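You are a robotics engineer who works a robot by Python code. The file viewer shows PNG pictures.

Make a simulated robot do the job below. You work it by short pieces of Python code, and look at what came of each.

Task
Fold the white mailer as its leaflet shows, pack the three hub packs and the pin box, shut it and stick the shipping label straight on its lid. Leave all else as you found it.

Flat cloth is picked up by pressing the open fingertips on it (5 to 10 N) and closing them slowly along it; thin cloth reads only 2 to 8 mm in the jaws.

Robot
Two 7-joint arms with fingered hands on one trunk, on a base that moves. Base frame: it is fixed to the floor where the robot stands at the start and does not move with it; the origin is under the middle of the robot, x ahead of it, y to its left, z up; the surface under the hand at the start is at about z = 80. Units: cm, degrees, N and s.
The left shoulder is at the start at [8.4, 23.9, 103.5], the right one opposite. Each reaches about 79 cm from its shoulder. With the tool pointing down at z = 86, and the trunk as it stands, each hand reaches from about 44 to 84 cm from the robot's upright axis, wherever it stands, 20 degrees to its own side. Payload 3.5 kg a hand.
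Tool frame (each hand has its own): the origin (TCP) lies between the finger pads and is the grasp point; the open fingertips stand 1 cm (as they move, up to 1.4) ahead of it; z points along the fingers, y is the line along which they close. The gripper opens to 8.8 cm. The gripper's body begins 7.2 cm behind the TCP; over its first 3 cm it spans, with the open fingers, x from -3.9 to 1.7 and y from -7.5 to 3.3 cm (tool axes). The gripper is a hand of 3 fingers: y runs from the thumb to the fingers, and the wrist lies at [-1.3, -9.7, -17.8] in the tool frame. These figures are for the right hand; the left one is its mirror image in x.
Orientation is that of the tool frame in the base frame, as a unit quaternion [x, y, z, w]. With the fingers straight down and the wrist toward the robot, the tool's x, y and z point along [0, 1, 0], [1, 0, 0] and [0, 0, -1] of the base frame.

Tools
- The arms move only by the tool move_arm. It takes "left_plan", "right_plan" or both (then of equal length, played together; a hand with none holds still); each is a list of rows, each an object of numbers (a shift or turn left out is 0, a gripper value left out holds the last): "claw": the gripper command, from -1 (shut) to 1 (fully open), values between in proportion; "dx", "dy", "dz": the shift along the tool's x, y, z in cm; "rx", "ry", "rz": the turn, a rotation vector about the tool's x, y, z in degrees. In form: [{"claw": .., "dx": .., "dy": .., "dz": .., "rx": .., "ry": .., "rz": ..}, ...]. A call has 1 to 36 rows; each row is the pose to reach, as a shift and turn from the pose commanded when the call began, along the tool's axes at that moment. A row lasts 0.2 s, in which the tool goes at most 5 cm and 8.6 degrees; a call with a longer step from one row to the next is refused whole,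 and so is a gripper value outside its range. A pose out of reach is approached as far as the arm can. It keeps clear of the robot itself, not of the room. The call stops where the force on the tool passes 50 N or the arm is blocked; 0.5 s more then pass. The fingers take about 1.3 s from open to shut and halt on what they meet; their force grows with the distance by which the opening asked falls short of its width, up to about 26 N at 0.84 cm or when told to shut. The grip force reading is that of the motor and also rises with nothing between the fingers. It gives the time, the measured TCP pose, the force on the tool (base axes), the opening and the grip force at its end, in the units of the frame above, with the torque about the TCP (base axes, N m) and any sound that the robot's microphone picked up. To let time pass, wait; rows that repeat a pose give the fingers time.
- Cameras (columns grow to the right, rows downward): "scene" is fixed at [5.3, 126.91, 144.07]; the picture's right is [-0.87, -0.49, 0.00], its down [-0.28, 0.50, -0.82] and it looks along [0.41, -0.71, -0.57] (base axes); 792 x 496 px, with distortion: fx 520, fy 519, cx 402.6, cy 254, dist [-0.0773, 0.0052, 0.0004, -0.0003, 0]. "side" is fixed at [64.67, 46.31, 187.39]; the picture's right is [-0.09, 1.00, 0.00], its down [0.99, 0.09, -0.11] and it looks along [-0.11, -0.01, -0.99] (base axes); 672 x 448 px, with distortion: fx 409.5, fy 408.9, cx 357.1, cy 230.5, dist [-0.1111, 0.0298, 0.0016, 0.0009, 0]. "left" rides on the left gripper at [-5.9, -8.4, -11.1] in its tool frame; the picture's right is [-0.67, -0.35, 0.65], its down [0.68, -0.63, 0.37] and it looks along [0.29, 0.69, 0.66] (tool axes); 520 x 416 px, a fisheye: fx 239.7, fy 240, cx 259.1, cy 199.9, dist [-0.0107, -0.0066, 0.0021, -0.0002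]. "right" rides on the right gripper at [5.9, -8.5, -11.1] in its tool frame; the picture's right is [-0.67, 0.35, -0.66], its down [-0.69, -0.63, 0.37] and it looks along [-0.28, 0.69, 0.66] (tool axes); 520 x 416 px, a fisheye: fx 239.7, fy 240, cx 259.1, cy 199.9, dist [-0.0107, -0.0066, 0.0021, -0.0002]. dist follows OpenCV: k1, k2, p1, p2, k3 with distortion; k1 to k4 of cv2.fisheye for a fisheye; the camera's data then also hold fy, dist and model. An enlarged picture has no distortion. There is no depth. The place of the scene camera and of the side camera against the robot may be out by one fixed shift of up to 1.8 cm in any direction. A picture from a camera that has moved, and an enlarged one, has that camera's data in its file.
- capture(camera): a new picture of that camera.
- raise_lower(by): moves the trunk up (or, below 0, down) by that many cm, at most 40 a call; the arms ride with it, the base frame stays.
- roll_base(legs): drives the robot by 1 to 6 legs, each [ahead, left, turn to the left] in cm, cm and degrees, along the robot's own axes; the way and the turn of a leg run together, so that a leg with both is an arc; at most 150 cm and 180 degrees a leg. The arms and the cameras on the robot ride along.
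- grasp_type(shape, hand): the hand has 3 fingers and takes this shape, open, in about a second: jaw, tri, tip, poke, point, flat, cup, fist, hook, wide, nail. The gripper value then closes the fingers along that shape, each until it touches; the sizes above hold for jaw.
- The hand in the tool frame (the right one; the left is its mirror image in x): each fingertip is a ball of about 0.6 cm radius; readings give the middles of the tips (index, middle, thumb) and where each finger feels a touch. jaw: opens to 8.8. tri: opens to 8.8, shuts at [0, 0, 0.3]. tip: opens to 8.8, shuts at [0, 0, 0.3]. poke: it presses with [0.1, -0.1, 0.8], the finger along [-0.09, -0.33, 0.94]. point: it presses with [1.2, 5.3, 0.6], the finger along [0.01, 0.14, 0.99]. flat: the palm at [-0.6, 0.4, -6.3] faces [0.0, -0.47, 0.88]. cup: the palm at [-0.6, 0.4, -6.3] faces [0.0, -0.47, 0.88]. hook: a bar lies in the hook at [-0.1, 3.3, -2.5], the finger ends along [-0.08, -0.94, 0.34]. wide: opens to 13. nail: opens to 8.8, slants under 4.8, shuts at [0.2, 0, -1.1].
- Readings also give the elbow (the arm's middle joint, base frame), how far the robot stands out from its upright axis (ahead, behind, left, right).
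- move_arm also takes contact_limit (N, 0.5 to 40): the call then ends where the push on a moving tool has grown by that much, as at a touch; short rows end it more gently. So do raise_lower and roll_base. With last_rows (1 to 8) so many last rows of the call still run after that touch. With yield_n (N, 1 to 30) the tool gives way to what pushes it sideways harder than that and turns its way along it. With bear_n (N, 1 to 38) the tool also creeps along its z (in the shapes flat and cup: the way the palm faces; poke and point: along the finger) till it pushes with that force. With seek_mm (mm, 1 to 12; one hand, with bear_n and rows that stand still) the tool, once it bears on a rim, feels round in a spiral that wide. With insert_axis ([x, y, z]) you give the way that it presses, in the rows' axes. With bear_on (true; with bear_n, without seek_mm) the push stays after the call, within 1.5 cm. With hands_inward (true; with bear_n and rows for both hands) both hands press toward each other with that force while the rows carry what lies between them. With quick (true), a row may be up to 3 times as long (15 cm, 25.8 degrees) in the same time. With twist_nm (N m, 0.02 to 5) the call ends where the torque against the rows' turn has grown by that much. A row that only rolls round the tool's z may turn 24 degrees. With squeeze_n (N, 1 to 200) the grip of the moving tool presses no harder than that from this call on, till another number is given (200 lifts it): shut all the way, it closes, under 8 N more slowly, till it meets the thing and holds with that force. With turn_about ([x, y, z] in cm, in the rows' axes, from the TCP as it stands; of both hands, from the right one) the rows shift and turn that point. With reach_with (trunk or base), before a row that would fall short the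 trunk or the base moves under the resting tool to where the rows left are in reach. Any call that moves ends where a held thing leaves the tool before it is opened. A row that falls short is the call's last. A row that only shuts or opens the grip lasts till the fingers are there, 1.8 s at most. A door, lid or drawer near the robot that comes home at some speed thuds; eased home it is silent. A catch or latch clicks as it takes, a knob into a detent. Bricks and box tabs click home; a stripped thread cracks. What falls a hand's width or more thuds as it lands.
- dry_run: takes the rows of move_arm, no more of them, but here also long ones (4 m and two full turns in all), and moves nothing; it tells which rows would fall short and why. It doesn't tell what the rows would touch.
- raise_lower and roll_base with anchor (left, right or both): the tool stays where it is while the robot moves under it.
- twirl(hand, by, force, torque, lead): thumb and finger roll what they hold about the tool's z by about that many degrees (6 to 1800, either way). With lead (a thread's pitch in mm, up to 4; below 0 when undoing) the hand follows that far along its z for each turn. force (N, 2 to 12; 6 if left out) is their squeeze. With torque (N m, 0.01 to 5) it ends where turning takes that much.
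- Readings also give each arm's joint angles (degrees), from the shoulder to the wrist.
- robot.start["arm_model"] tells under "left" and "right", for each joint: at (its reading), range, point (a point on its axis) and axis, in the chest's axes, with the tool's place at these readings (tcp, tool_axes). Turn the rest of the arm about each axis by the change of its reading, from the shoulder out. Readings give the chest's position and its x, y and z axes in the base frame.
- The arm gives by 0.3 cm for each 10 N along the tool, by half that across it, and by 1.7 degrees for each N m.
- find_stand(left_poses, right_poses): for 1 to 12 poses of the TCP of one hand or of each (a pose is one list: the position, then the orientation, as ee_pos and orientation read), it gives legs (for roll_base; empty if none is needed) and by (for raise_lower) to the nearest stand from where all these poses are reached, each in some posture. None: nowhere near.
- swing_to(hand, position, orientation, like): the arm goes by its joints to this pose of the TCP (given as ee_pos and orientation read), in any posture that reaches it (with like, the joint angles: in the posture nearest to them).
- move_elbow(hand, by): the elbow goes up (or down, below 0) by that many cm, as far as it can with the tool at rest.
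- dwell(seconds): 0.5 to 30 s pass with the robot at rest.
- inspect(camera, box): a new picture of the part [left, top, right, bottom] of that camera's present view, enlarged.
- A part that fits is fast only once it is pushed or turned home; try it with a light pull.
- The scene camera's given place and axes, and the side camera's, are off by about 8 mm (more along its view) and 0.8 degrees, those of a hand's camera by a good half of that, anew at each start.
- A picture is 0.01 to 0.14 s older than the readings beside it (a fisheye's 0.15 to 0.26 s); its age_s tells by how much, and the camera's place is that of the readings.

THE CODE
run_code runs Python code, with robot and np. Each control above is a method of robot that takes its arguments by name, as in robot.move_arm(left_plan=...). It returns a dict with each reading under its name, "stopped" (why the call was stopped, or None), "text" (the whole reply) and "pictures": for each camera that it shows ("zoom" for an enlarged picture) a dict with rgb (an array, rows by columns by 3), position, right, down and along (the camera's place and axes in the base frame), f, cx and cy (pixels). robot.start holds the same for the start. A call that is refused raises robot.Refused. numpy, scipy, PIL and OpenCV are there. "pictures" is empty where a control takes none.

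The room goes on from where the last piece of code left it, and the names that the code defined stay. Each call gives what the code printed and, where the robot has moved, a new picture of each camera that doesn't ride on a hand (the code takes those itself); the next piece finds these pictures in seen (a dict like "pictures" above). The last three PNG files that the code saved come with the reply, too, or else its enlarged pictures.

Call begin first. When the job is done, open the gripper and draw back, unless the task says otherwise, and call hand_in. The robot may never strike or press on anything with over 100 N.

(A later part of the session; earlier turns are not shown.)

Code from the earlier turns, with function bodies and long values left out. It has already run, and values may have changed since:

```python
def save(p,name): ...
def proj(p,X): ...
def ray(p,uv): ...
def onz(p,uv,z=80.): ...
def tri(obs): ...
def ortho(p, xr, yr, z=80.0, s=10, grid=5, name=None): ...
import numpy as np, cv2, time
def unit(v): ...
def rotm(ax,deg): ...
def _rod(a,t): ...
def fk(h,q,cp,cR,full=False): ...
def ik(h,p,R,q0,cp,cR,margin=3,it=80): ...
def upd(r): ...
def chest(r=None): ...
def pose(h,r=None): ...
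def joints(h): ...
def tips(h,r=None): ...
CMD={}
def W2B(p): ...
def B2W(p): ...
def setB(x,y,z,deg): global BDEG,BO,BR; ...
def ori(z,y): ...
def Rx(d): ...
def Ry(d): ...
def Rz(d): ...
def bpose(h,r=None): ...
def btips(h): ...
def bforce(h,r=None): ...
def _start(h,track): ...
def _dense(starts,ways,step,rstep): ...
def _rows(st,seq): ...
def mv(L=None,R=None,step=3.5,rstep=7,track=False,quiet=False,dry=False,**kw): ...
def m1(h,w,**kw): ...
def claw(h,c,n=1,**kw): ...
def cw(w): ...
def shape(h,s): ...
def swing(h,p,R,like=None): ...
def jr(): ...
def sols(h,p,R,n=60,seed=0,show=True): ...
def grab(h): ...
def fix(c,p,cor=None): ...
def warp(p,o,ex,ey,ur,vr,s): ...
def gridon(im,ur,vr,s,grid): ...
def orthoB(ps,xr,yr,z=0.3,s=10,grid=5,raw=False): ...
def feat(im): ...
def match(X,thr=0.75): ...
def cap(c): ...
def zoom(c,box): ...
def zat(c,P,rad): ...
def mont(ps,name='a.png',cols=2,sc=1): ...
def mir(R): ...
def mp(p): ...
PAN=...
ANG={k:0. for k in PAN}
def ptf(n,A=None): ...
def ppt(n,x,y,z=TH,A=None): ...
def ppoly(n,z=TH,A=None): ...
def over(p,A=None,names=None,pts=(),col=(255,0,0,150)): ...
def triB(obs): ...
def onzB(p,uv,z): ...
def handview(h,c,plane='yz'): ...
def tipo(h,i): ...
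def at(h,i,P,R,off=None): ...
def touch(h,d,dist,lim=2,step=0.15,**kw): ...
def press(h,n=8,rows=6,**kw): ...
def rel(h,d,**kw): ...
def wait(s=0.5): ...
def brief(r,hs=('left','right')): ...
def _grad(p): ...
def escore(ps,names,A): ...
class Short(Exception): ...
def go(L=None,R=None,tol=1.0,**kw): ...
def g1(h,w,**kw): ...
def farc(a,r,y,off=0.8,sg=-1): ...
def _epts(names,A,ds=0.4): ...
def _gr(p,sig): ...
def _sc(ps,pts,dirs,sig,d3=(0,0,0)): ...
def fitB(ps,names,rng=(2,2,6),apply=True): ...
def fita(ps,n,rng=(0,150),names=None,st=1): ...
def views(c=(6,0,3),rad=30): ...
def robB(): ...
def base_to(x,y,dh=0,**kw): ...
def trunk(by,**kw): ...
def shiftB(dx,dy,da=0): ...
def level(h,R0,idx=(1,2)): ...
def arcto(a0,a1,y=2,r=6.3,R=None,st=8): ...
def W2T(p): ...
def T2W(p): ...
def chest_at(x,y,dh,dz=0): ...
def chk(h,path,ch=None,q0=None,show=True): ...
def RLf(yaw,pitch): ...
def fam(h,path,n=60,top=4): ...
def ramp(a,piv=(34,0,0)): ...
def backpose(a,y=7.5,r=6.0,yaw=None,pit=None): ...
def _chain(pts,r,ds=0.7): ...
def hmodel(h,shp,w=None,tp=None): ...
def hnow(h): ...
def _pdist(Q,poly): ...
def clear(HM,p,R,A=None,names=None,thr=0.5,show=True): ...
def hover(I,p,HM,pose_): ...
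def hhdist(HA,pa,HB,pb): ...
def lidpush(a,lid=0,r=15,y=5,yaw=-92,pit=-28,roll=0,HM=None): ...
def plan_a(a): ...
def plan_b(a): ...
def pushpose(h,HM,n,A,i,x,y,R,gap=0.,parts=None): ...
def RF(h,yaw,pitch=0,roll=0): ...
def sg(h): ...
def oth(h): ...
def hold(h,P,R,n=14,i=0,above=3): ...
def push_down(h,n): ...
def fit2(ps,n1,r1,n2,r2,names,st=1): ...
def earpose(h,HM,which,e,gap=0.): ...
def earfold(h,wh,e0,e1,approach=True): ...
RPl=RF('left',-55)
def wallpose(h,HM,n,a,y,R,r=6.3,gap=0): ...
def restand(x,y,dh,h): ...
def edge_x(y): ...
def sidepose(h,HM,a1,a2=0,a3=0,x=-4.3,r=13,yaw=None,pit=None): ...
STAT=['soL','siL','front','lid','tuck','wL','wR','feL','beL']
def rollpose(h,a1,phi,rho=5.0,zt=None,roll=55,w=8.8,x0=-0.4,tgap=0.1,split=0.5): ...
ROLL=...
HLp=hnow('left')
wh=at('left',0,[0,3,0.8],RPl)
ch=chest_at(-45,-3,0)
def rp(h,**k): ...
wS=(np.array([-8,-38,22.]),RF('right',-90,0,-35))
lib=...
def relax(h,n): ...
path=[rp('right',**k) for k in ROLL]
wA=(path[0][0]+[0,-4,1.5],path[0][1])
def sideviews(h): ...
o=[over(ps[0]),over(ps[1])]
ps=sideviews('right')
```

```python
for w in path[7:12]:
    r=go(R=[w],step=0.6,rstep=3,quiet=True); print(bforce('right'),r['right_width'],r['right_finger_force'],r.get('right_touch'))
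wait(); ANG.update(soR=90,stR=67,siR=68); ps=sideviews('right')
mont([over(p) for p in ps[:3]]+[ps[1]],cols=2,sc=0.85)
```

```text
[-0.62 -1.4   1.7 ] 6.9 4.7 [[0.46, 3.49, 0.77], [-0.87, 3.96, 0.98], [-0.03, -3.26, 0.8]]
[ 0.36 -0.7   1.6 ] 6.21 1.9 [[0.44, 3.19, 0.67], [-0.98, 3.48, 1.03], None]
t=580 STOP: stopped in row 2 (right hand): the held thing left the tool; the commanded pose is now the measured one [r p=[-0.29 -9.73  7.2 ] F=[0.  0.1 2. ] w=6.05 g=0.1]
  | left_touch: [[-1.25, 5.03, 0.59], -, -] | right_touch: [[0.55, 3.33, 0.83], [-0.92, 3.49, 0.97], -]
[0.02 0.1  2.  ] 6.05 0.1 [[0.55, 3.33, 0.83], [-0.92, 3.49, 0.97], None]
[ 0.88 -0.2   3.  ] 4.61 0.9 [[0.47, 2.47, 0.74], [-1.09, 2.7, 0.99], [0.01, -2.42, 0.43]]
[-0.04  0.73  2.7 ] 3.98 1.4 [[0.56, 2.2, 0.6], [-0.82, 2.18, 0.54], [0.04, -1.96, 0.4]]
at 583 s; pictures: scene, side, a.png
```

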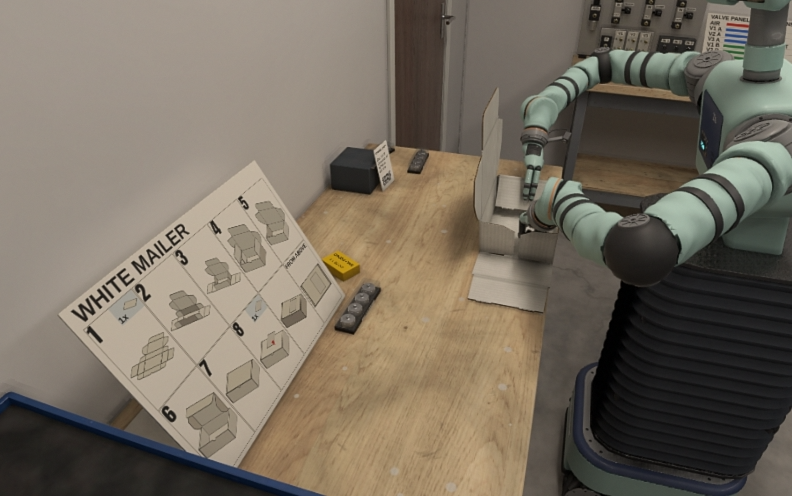

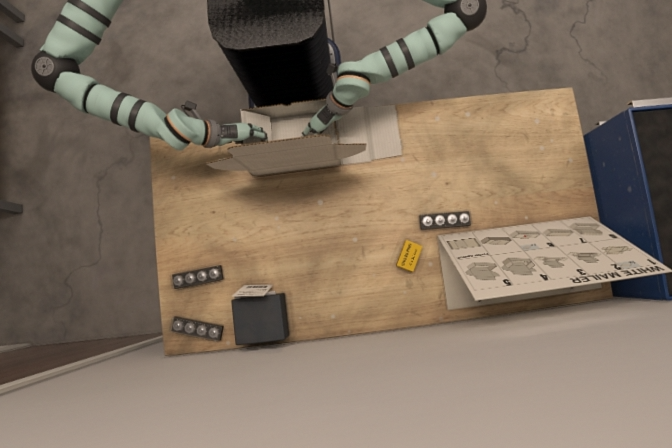

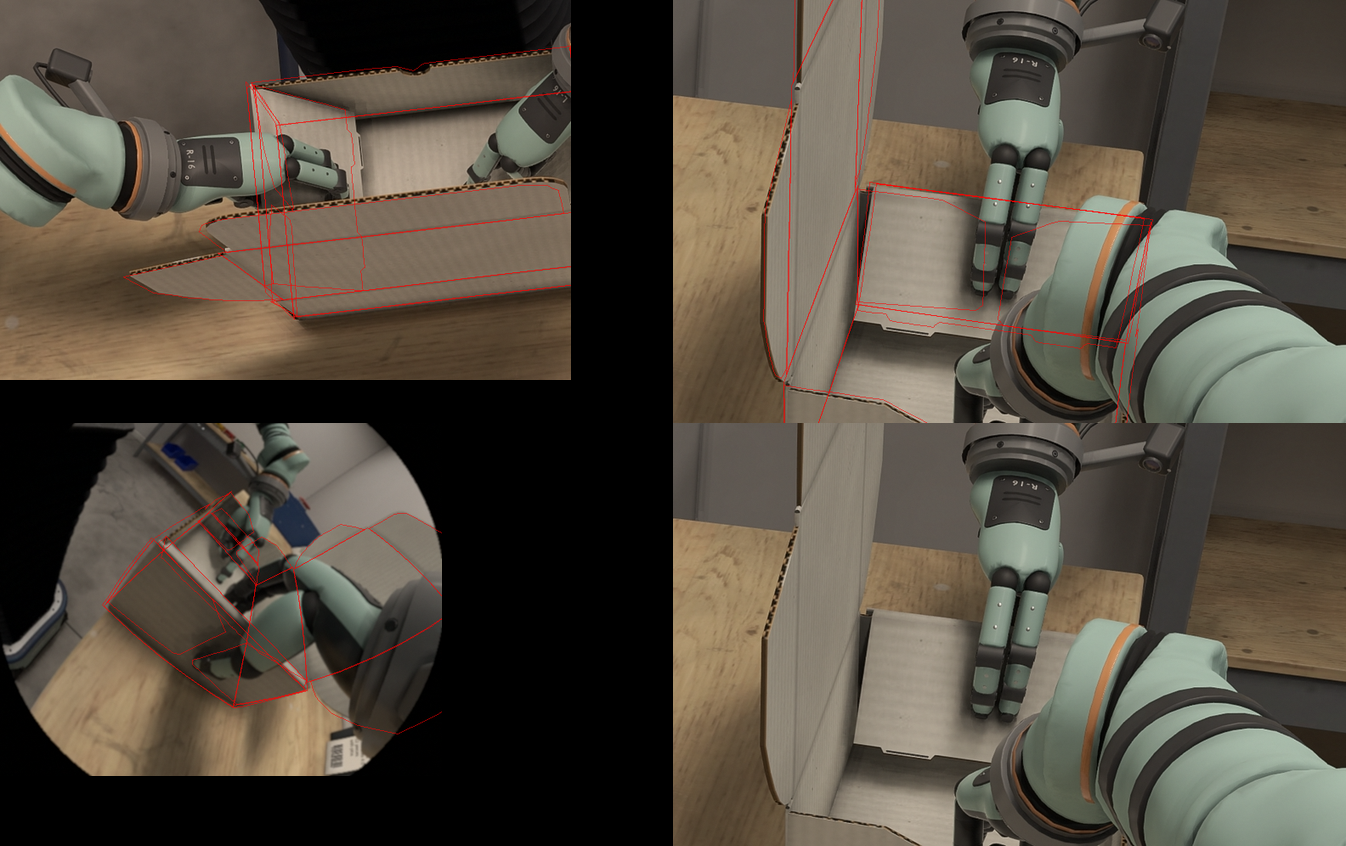

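```python
for w in path[12:]:
    r=go(R=[w,w],step=0.4,rstep=2); print(r['right_width'],r['right_finger_force'])
ANG.update(soR=90,stR=86,siR=86); ps=sideviews('right')
mont([over(ps[0]),ps[1],ps[2],zat('scene',[3,-11,2],6)],cols=2,sc=0.85)
```

```text
t=584 [r p=[ -0.32 -10.41   4.19] F=[ 0.2 -0.   1.2] w=3.19 g=1.8]
  | left_touch: [[-1.19, 5.25, 0.4], -, -] | right_touch: [[0.45, 1.78, 0.47], [-0.9, 1.76, 0.46], [0.03, -1.44, 0.35]]
3.19 1.8
t=586 [r p=[ -0.35 -10.69   3.78] F=[0.3 0.  5.9] w=2.50 g=3.6]
  | left_touch: [[-1.21, 5.33, 0.42], -, -] | right_touch: [[0.54, 1.42, 0.42], [-0.9, 1.35, 0.4], [0.01, -1.05, 0.15]]
2.5 3.6
t=586 [r p=[ -0.42 -10.96   3.85] F=[ 0.2  5.7 12.4] w=2.48 g=16.5]
  | left_touch: [[-1.18, 5.33, 0.37], -, -] | right_touch: [[0.39, 1.63, 0.38], [-1.05, 1.62, 0.34], [-0.03, -0.8, 0.12]]
2.48 16.5
at 586 s; pictures: scene, side, a.png
```

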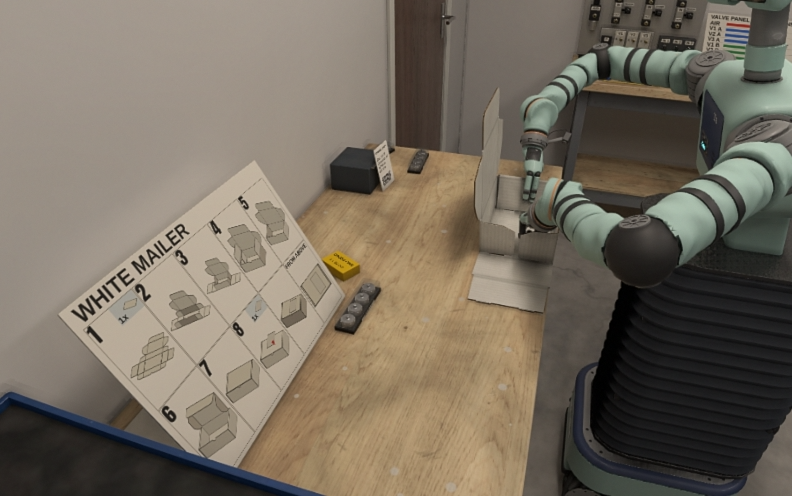

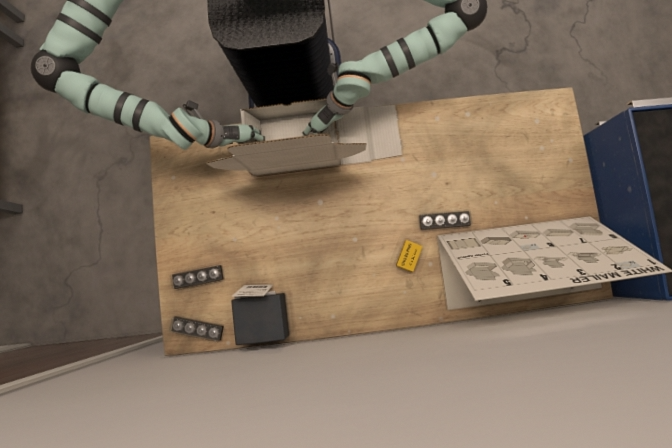

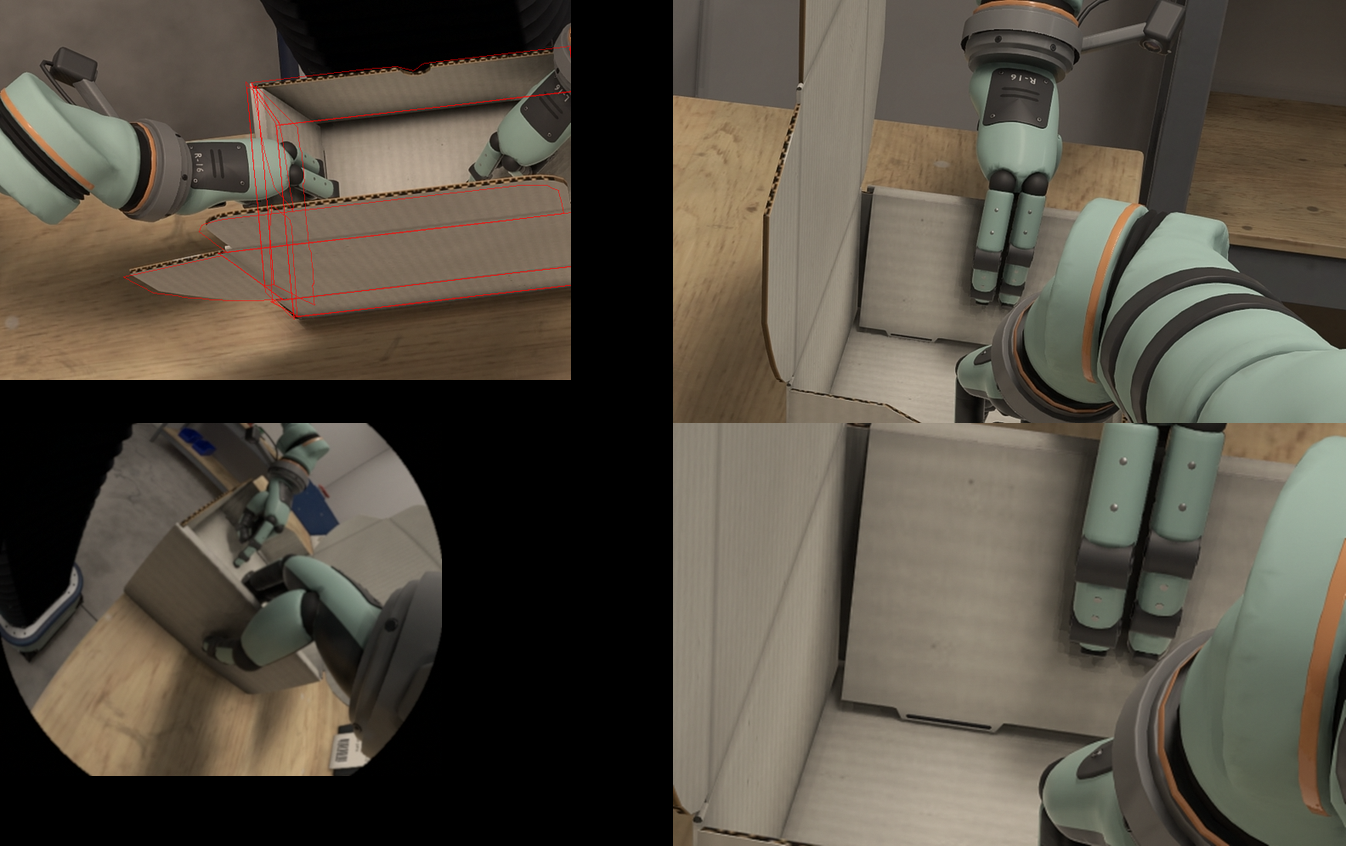

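```python
p,R=bpose('right')
for k in range(6):
    r=mv(R=[(p+[0,-0.03*k,0.08*k],R)]*2,step=0.3,quiet=True); brief(r,['right']); 
    if r['right_width']<2.0: break
mont([zat('side',[0,-10,6],9),zat('scene',[3,-11,3],7)],cols=2,sc=0.85)
```

```text
t=587 [r p=[ -0.42 -10.99   3.85] F=[-0.2  5.1 11.7] w=2.43 g=16.0]
  | left_touch: [[-1.3, 5.3, 0.34], -, -] | right_touch: [[0.43, 1.47, 0.28], [-1.02, 1.54, 0.33], [0.0, -0.81, 0.15]]
t=588 [r p=[ -0.43 -11.01   3.84] F=[-0.9  5.  12.7] w=2.43 g=15.7]
  | left_touch: [[-1.08, 5.32, 0.38], -, -] | right_touch: [[0.38, 1.57, 0.22], [-0.97, 1.45, 0.32], [0.04, -0.78, 0.05]]
t=588 [r p=[ -0.41 -11.01   3.89] F=[-0.5  5.5  6.7] w=2.41 g=17.0]
  | left_touch: [[-1.1, 5.29, 0.42], -, -] | right_touch: [[0.41, 1.49, 0.31], [-0.99, 1.51, 0.3], [-0.06, -0.77, 0.05]]
t=589 [r p=[ -0.44 -11.12   3.78] F=[1.  4.7 3.9] w=2.33 g=16.0]
  | left_touch: [[-1.13, 5.2, 0.39], -, -] | right_touch: [[0.39, 1.41, 0.32], [-1.02, 1.44, 0.33], [-0.01, -0.95, 0.31]]
t=590 [r p=[ -0.43 -11.14   3.81] F=[ 0.2  2.  -0.5] w=2.23 g=15.4]
  | left_touch: [[-1.23, 5.29, 0.43], -, -] | right_touch: [[0.39, 1.35, 0.34], [-1.02, 1.4, 0.35], [-0.05, -0.86, 0.18]]
t=591 [r p=[ -0.44 -11.14   4.36] F=[0.7 1.  0.3] w=2.16 g=13.3]
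  | left_touch: [[-1.22, 5.38, 0.37], -, -] | right_touch: [[0.39, 1.3, 0.33], [-0.99, 1.31, 0.27], [-0.1, -0.91, 0.17]]
at 591 s; pictures: scene, side, a.png
```

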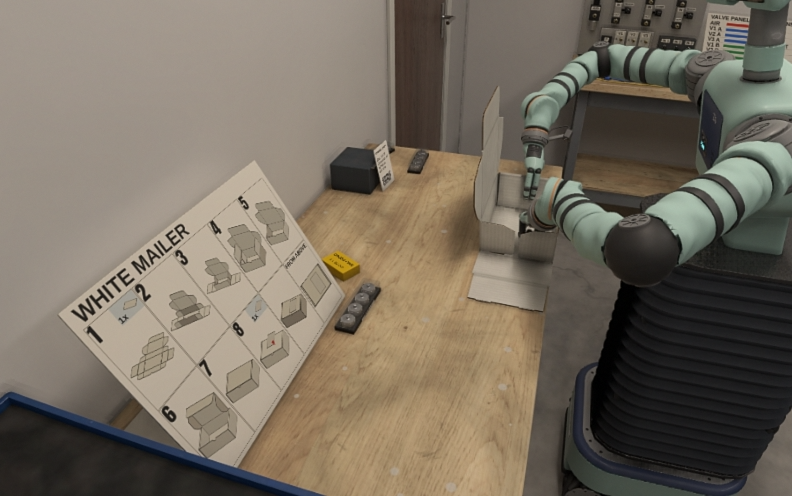

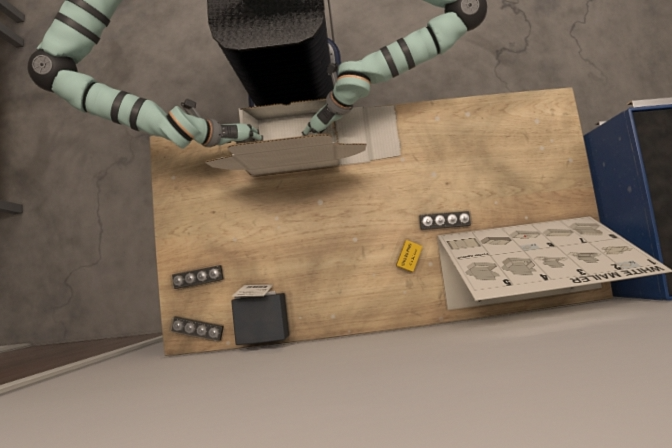

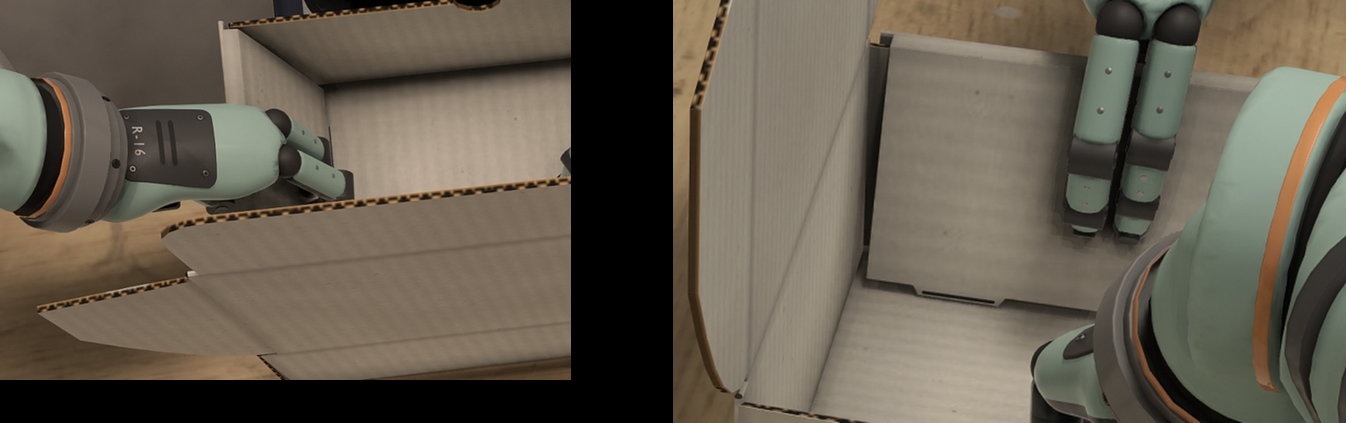

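```python
p,R=bpose('right'); print(btips('right'))
r=mv(R=[([p[0],-11.2,4.1],R,cw(1.5))]*3,step=0.3,squeeze_n=26); print(btips('right'))
r=mv(R=[([p[0],-11.3,4.1],R,cw(0.9))]*3,step=0.3); print(btips('right'))
mont([zat('side',[0,-10,6],9),zat('scene',[3,-11,3],7)],cols=2,sc=0.85)
```

```text
[[ -0.89  -9.45   4.18]
 [  0.6   -9.42   4.17]
 [ -0.4  -12.4    4.14]]
t=592 [r p=[ -0.62 -11.34   4.21] F=[-0.8  1.6 -0.1] w=1.87 g=15.4]
  | left_touch: [[-1.16, 5.3, 0.34], -, -] | right_touch: [[0.5, 1.3, 0.47], [-0.96, 1.28, 0.44], [-0.08, -0.86, 0.18]]
[[ -1.04  -9.76   4.12]
 [  0.2   -9.74   4.  ]
 [ -0.66 -12.57   3.94]]
t=593 [r p=[ -0.41 -11.4    4.01] F=[-0.3 -0.1  0. ] w=1.70 g=25.8]
  | left_touch: [[-1.05, 5.44, 0.39], -, -] | right_touch: [[0.37, 1.1, 0.27], [-0.99, 1.14, 0.33], [-0.08, -0.94, 0.16]]
[[ -0.78  -9.95   3.73]
 [  0.65 -10.     3.94]
 [ -0.3  -12.56   3.76]]
at 593 s; pictures: scene, side, a.png
```

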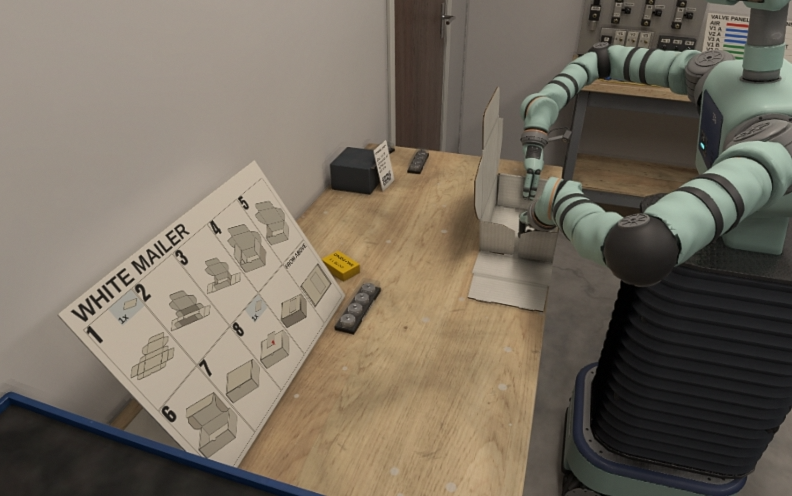

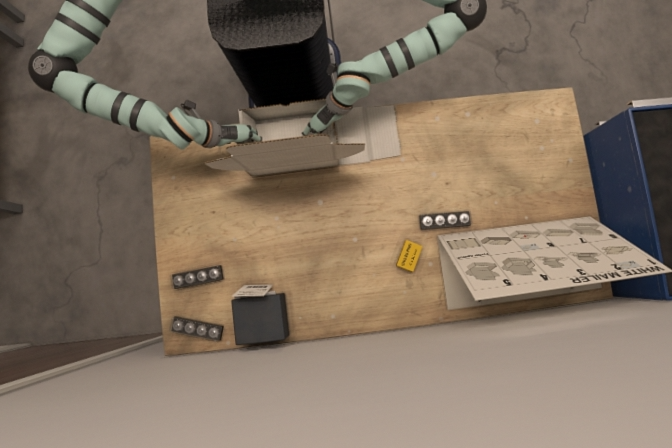

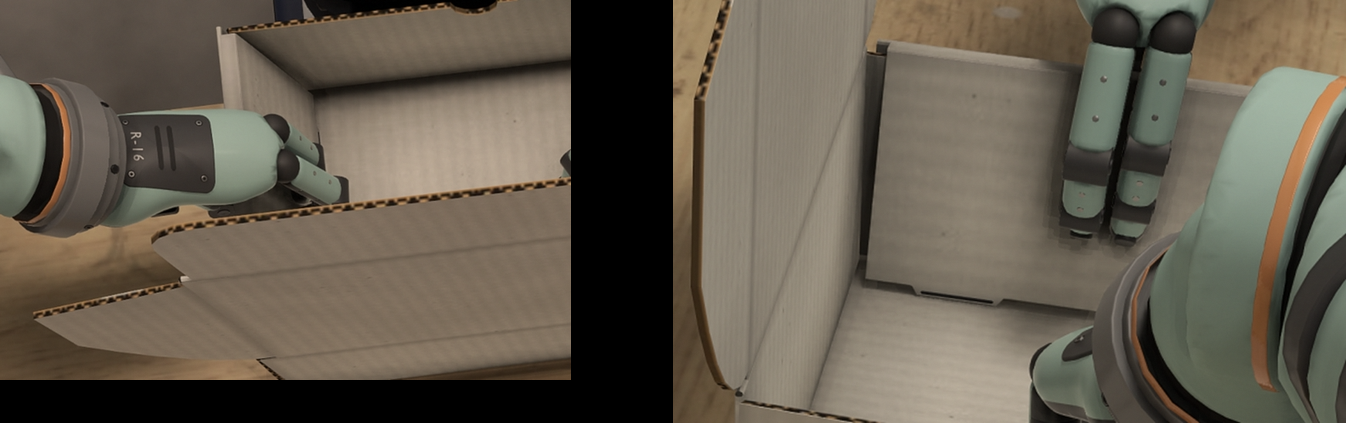

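```python
p,R=bpose('right')
for k,a_ in enumerate((7,10,13,16)):
    r=mv(R=[([-0.4,-11.45,4.0],RF('right',-90,0,-a_),cw(0.2))]*2,step=0.3,rstep=1.5)
    if r['right_width']<1.15: break
print(btips('right'))
mont([zat('side',[0,-10,6],9),zat('scene',[3,-11,3],7),cap('right'),cap('left')],cols=2,sc=0.85)
```

```text
t=595 [r p=[ -0.35 -11.25   3.95] F=[-0.1 -2.5  0.5] w=1.59 g=25.8]
  | left_touch: [[-1.17, 5.33, 0.42], -, -] | right_touch: [[0.37, 1.03, 0.3], [-0.88, 1.02, 0.24], [-0.14, -0.72, 0.15]]
t=596 [r p=[ -0.42 -11.53   3.94] F=[-0.6 -1.6 -0.1] w=1.49 g=25.9]
  | left_touch: [[-1.19, 5.37, 0.39], -, -] | right_touch: [[0.21, 0.99, 0.24], [-0.92, 1.0, 0.2], [-0.1, -0.46, 0.11]]
t=597 [r p=[ -0.44 -11.43   4.14] F=[-0.2 -3.1  0.5] w=1.19 g=26.0]
  | left_touch: [[-1.34, 5.47, 0.32], -, -] | right_touch: [[0.61, 0.56, 0.06], [-0.9, 0.62, 0.06], [0.08, -0.25, 0.11]]
t=598 [r p=[ -0.38 -11.4    4.08] F=[-0.5 -2.5  0.4] w=1.19 g=26.4]
  | left_touch: [[-1.19, 5.55, 0.4], -, -] | right_touch: [[0.2, 0.58, 0.07], [-1.08, 0.7, 0.09], [-0.07, -0.28, 0.07]]
[[ -0.51 -10.49   4.11]
 [  0.63 -10.38   4.16]
 [ -0.28 -12.1    3.86]]
at 598 s; pictures: scene, side, a.png
```

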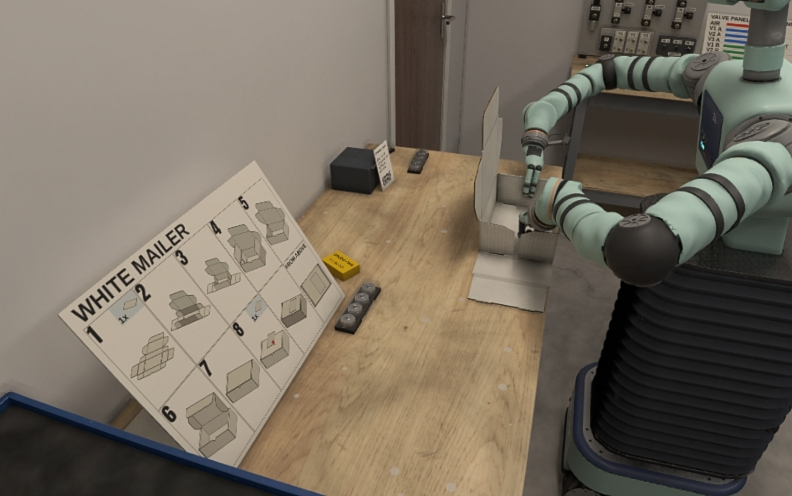

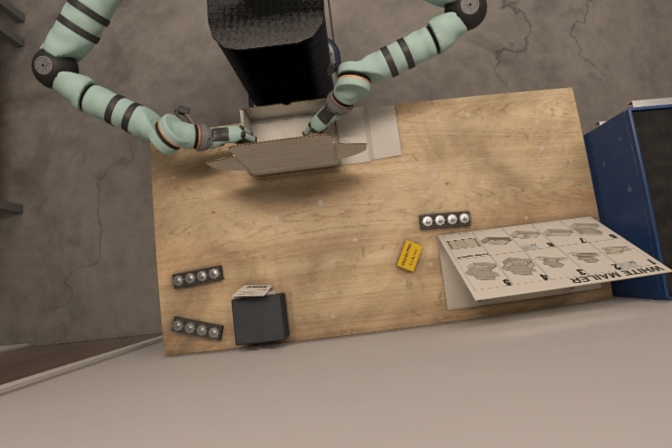

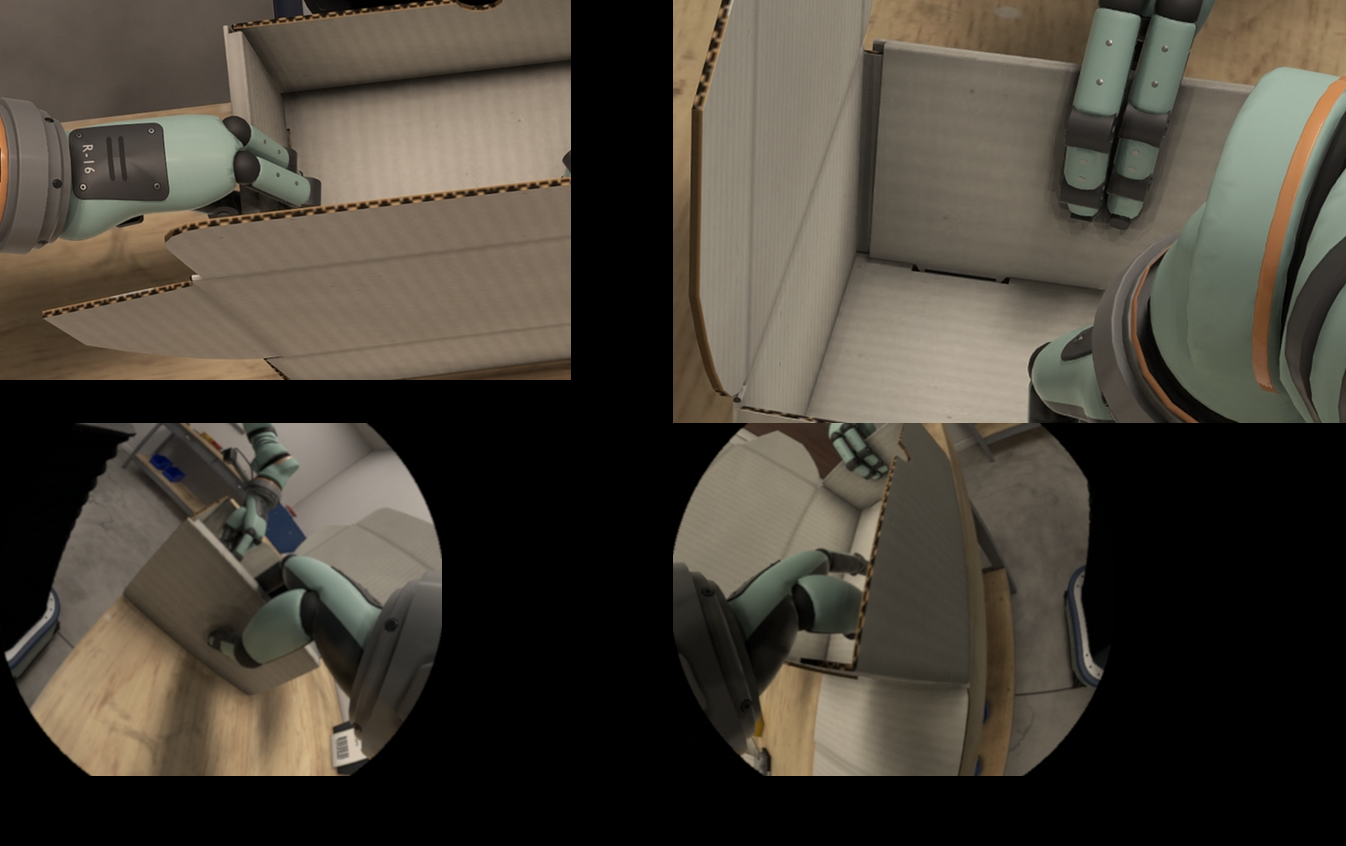

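```python
print([k for k in r.keys()])
for a_ in (12,8,4,0):
    r=mv(R=[([-0.4,-11.45,4.0],RF('right',-90,0,-a_),cw(0.2))]*2,step=0.3,rstep=1.5)
z0=zat('scene',[3,-11,2],4)
r=claw('right',cw(2.2),n=2); brief(r,['right']); r=claw('right',cw(4),n=2); brief(r,['right']); wait(1)
mont([z0,zat('scene',[3,-11,2],4),zat('side',[-3,-11,4],6),zat('scene',[3,-11,5],9)],cols=2,sc=0.85)
```

```text
['stopped', 'text', 'clock', 'left_ee_pos', 'left_orientation', 'left_wrist_force', 'left_moment', 'left_width', 'left_finger_force', 'left_shape', 'left_fingertips', 'left_touch', 'left_joint angles', 'left_elbow', 'right_ee_pos', 'right_orientation', 'right_wrist_force', 'right_moment', 'right_width', 'right_finger_force', 'right_shape', 'right_fingertips', 'right_touch', 'right_joint angles', 'right_elbow', "right joints allow a turn about the tool's z of", 'trunk travel left (down, up)', 'robot x, y, heading', 'stands out', 'chest position', 'chest axes', 'pictures']
t=599 [r p=[ -0.4  -11.38   4.03] F=[-0.1 -1.9  0.1] w=1.20 g=26.2]
  | left_touch: [[-1.28, 5.37, 0.39], -, -] | right_touch: [[0.27, 0.56, 0.1], [-0.93, 0.55, 0.12], [-0.13, -0.25, 0.09]]
t=600 [r p=[ -0.31 -11.59   3.96] F=[-0.2  0.  -0.1] w=1.19 g=26.0]
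  | left_touch: [[-1.25, 5.29, 0.36], -, -] | right_touch: [[0.07, 0.62, 0.11], [-1.01, 0.6, 0.09], [-0.2, -0.39, 0.1]]
t=601 [r p=[ -0.44 -11.46   3.76] F=[-0.5 -2.9  0.7] w=1.20 g=25.6]
  | left_touch: [[-1.17, 5.29, 0.42], -, -] | right_touch: [[0.17, 0.48, 0.15], [-1.01, 0.55, 0.14], [-0.2, -0.41, 0.02]]
t=602 [r p=[ -0.5  -11.44   4.12] F=[-0.8 -1.7  0.9] w=1.13 g=26.0]
  | left_touch: [[-1.28, 5.49, 0.39], -, -] | right_touch: [[0.17, 0.49, 0.14], [-1.04, 0.59, -0.01], [-0.16, -0.43, 0.11]]
t=603 [r p=[ -0.5  -11.41   4.17] F=[ 0.1 -0.6  0.1] w=2.08 g=0.0]
  | left_touch: [[-1.25, 5.24, 0.42], -, -] | heard: click, click
t=604 [r p=[ -0.5  -11.42   4.17] F=[-0.4 -0.2  0.1] w=3.92 g=0.1]
  | left_touch: [[-1.13, 5.19, 0.39], -, -]
at 605 s; pictures: scene, side, a.png
```

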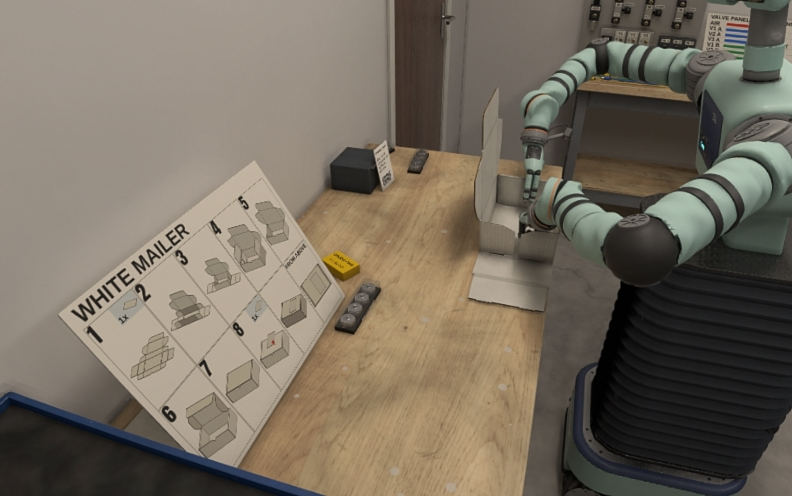

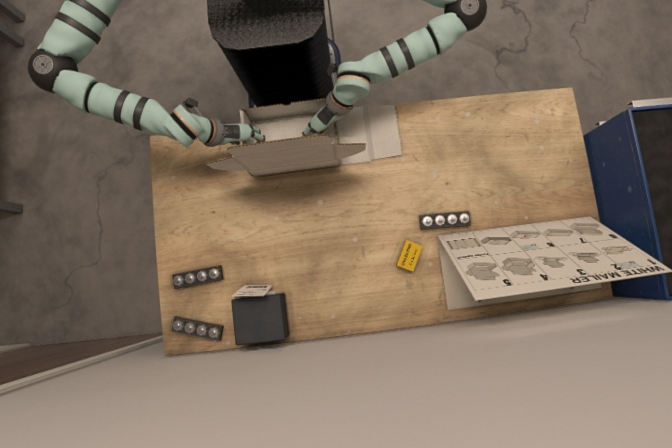

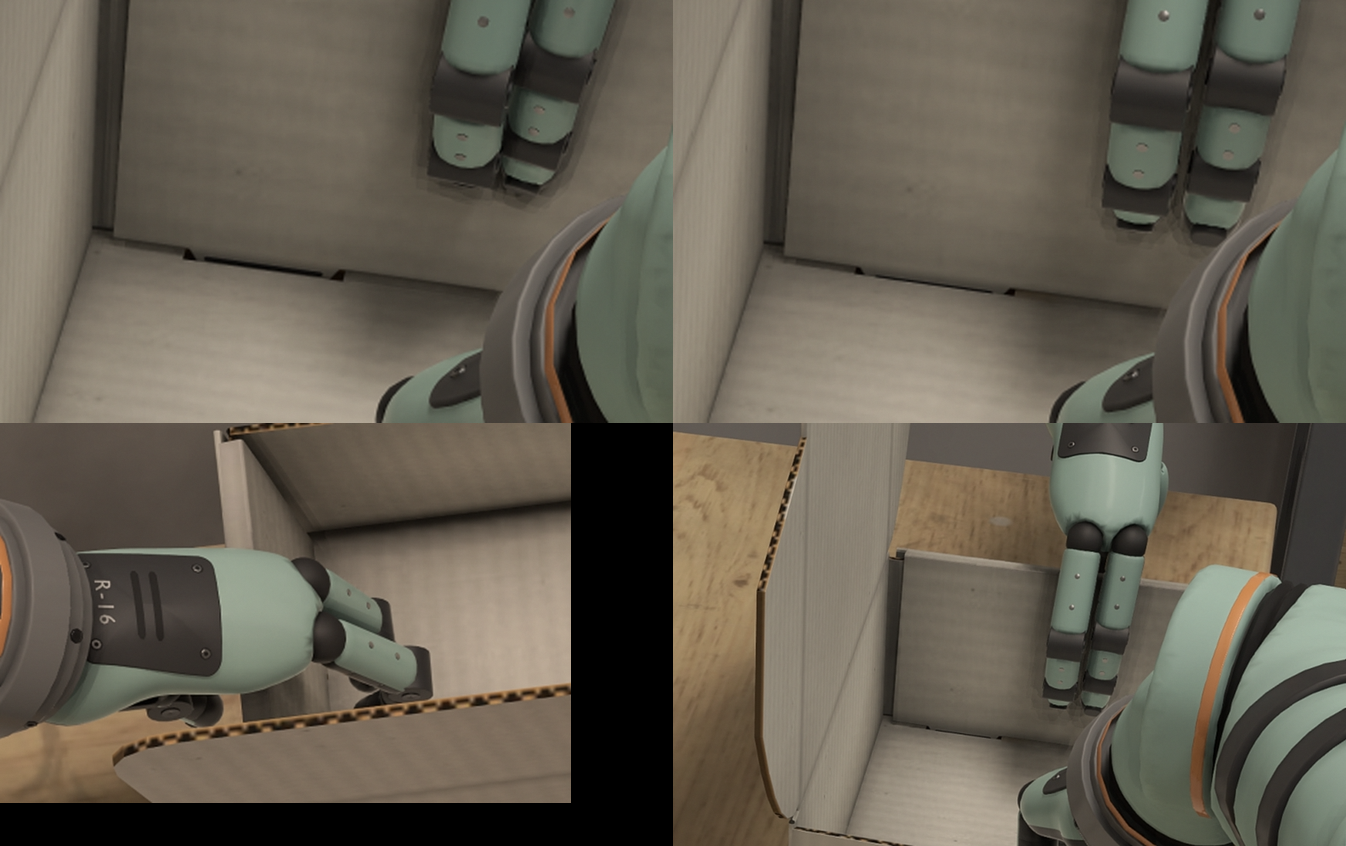

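```python
ANG.update(soR=90,stR=90,siR=90,beR=90,feR=90)
claw('right',-1,squeeze_n=7)
rel('left',[0,0,1.5],quiet=True)
Rq=Ry(12)@RF('left',-88)
wq=[at('left',0,P,Rq) for P in([-3,4,2.0],[-6.3,4,1.4],[-8.1,4,1.4])]
HLp=hnow('left')
for w in wq[:2]: clear(HLp,*w,ANG,thr=1.2)
o=chk('left',wq); assert max(x[0] for x in o)<0.2
go(L=wq[:2],quiet=True); go(L=wq[2:],step=0.3,contact_limit=5); go(L=[at('left',0,[-4,3,3],Rq),at('left',0,[-3,5,14],RF('left',-70))],quiet=True)
claw('right',cw(4)); go(R=[([-1,-12,16],RF('right',-85))],quiet=True)
ps=[zat('side',[0,4,4],27),zat('scene',[2,2,10],22),cap('right'),cap('left')]
STAT=['soL','siL','front','feL','beL','soR','stR','slots']
fitB(ps,STAT,rng=(1.6,.8,6)); print(edge_x(25.5),edge_x(0))
print(fit2(ps[:2],'back',(78,96),'lid',(-6,10),['back','beL','lid','tuck','wR','wL']),fita(ps,'beL',rng=(75,105)),fita(ps,'front',names=['front','feL'],rng=(80,100),st=.5),fita(ps,'feL',rng=(75,105)))
mont([over(p) for p in ps],sc=0.85)
```

```text
base:index 1.2, feL:thumb -0.5
    base:index 0.6, front:thumb 0.6, feL:thumb -0.7, table:index 0.9
  e=0.0 mg=33 [ 73.  63. -78. 103. 131. -58. -29.] elbow [-14.  40.  28.] wrist [ 3. 19. 19.]
  e=0.0 mg=33 [ 72.  66. -79. 111. 126. -54. -26.] elbow [-16.  42.  28.] wrist [-1. 19. 18.]
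  e=0.0 mg=29 [ 71.  68. -80. 115. 122. -52. -24.] elbow [-16.  42.  28.] wrist [-3. 19. 18.]
t=612 [l p=[-7.28  9.32  1.27] F=[ 0.1 -0.7  0.1] w=0.00 g=0.0]
  | left_touch: [[-1.6, 5.66, 0.25], -, [-1.71, -2.49, -6.29]] | right_touch: [[0.44, 0.23, 0.36], [-1.04, 0.37, 0.28], [0.03, -0.67, 0.18]]
blank moved by [-0.82 -0.18  5.79] now [30.26 26.28 80.  ] 18.55
-3.895464085110585 -6.407965633520563
(85.0, 2.0) 88.0 89.5 75.0
at 617 s; pictures: scene, side, a.png
```

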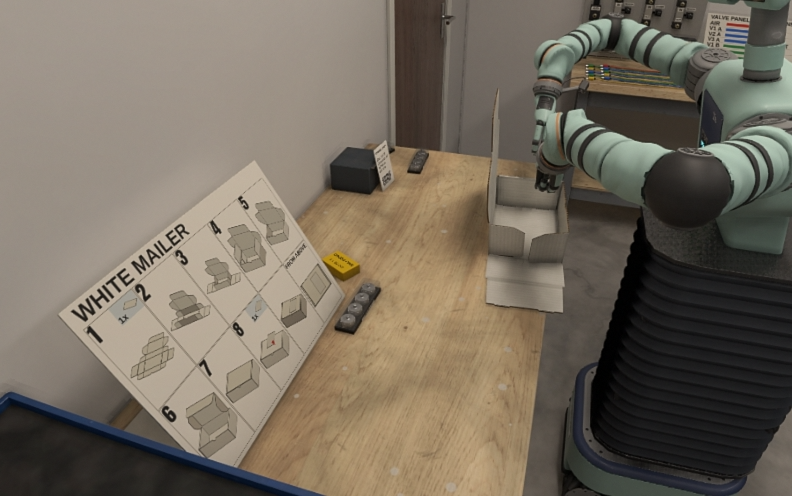

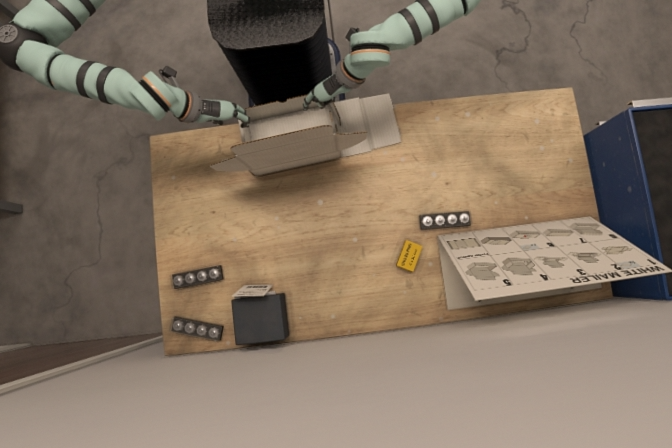

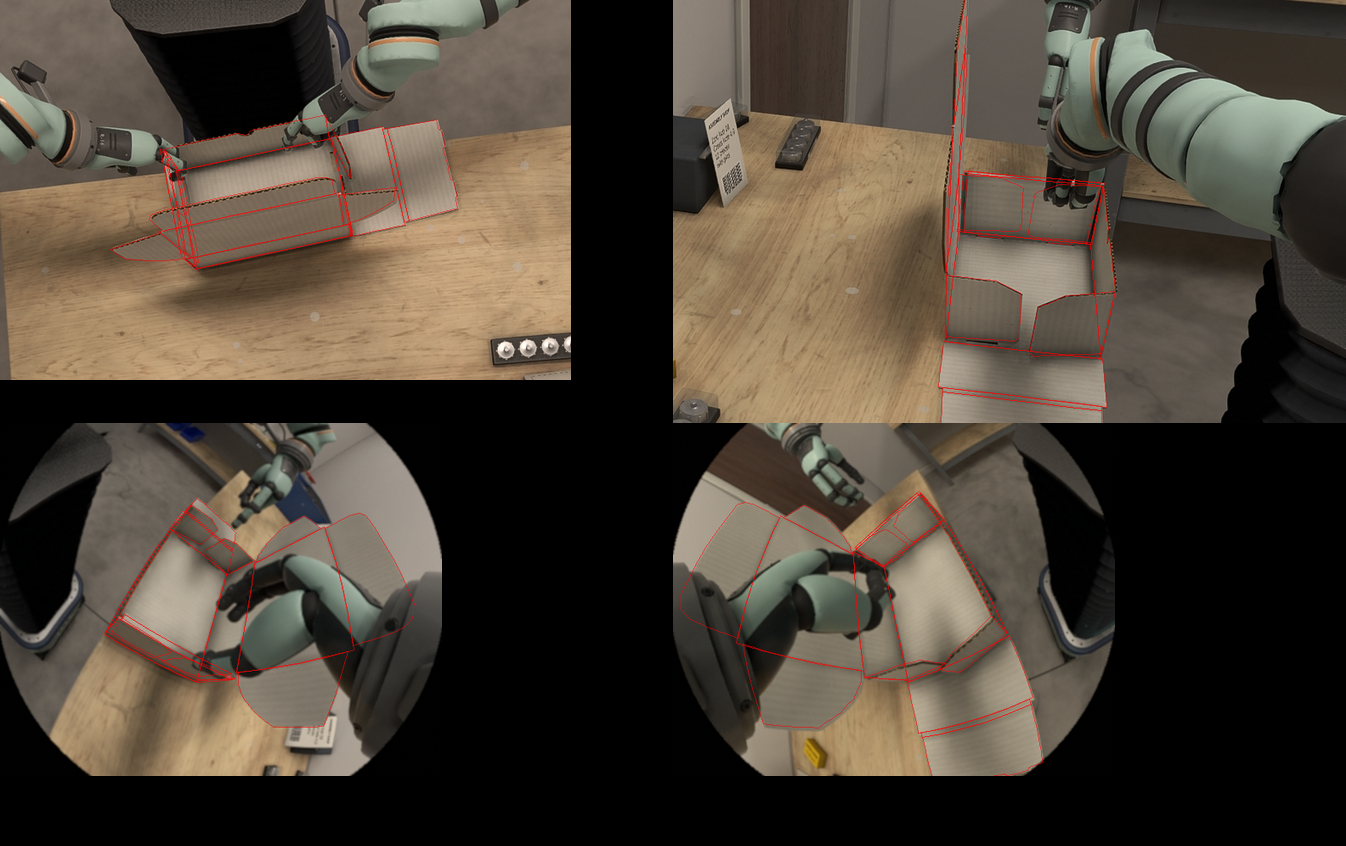

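```python
go(L=[([-8,30,16],RF('left',-70,-5))],R=[([-6,-20,20],RF('right',-70))],quiet=True)
shape('left','flat'); shape('right','point')
base_to(-52,1,0); jr()
RPr=RF('right',-55); HLf=hnow('left')
holdpath=[at('right',0,[-3,-10,18],RPr),at('right',0,[-1,-3,13],RPr),at('right',0,[0,-3,0.8],RPr)]
o=chk('right',holdpath)
R0_=RF('left',-35,-20); ex=edge_x(25.5)
pre=[at('left',1,P,R0_) for P in([-11,27,6],[-10.5,26.5,-1.9],[ex-1.6,25.5,-1.9],[ex-1.3,25.5,1.2])]
for w in pre: clear(HLf,*w,ANG,thr=0.6,names=['siL','soL'])
pathL=[sidepose('left',HLf,a_,x=-3.8)[0] for a_ in(14,25,40,55,70,85)]
o=chk('left',[earpose('left',HLf,'f',60)[0]]+pre+pathL[::2])
```

```text
robot at [-51.81   1.23  -0.25]
left [ 75.5 126.9 -81.  134.3 156.  -46.9 -54.5] elbow [-48.07  51.72  43.97]
right [ 93.1  90.  -73.  127.8 -78.6  58.7 141.2] elbow [-29.93 -48.48  39.87]
  e=0.0 mg=3 [  76.   78.  -54.  121. -107.   67.  169.] elbow [-26. -47.  34.] wrist [-10. -24.  36.]
  e=0.0 mg=4 [  63.   53.  -41.  115. -134.   84.  168.] elbow [-21. -41.  23.] wrist [ -8. -17.  31.]
  e=0.0 mg=7 [  51.   47.  -47.  107. -141.   71.  165.] elbow [-24. -40.  16.] wrist [ -7. -17.  19.]
    
    table:middle -2.4
    siL:middle 0.2, table:middle -2.4
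    siL:middle 0.4
  e=0.0 mg=19 [ 69.  77. -82. 101. 145. -43. -64.] elbow [-27.  50.  30.] wrist [-6. 35. 17.]
  e=0.0 mg=7 [  9. 106. -52. 137. 108.  25. -50.] elbow [-42.  55.  37.] wrist [-30.  40.  15.]
  e=0.0 mg=19 [  8.  89. -54. 125. 109.  21. -60.] elbow [-42.  55.  28.] wrist [-29.  40.   7.]
  e=0.0 mg=24 [ 21.  85. -59. 120. 125.  17. -69.] elbow [-39.  54.  26.] wrist [-24.  39.   7.]
  e=0.0 mg=19 [ 24.  90. -61. 125. 130.  18. -71.] elbow [-39.  55.  29.] wrist [-24.  39.  10.]
  e=0.0 mg=22 [ 28.  89. -62. 122. 133.  14. -71.] elbow [-38.  54.  28.] wrist [-22.  39.  10.]
  e=0.0 mg=22 [ 26.  93. -48. 122. 138.  -9. -63.] elbow [-38.  55.  31.] wrist [-18.  40.  16.]
  e=0.0 mg=23 [ 44.  91. -54. 121. 138. -23. -54.] elbow [-35.  54.  32.] wrist [-14.  38.  21.]
at 624 s; pictures: scene, side
```

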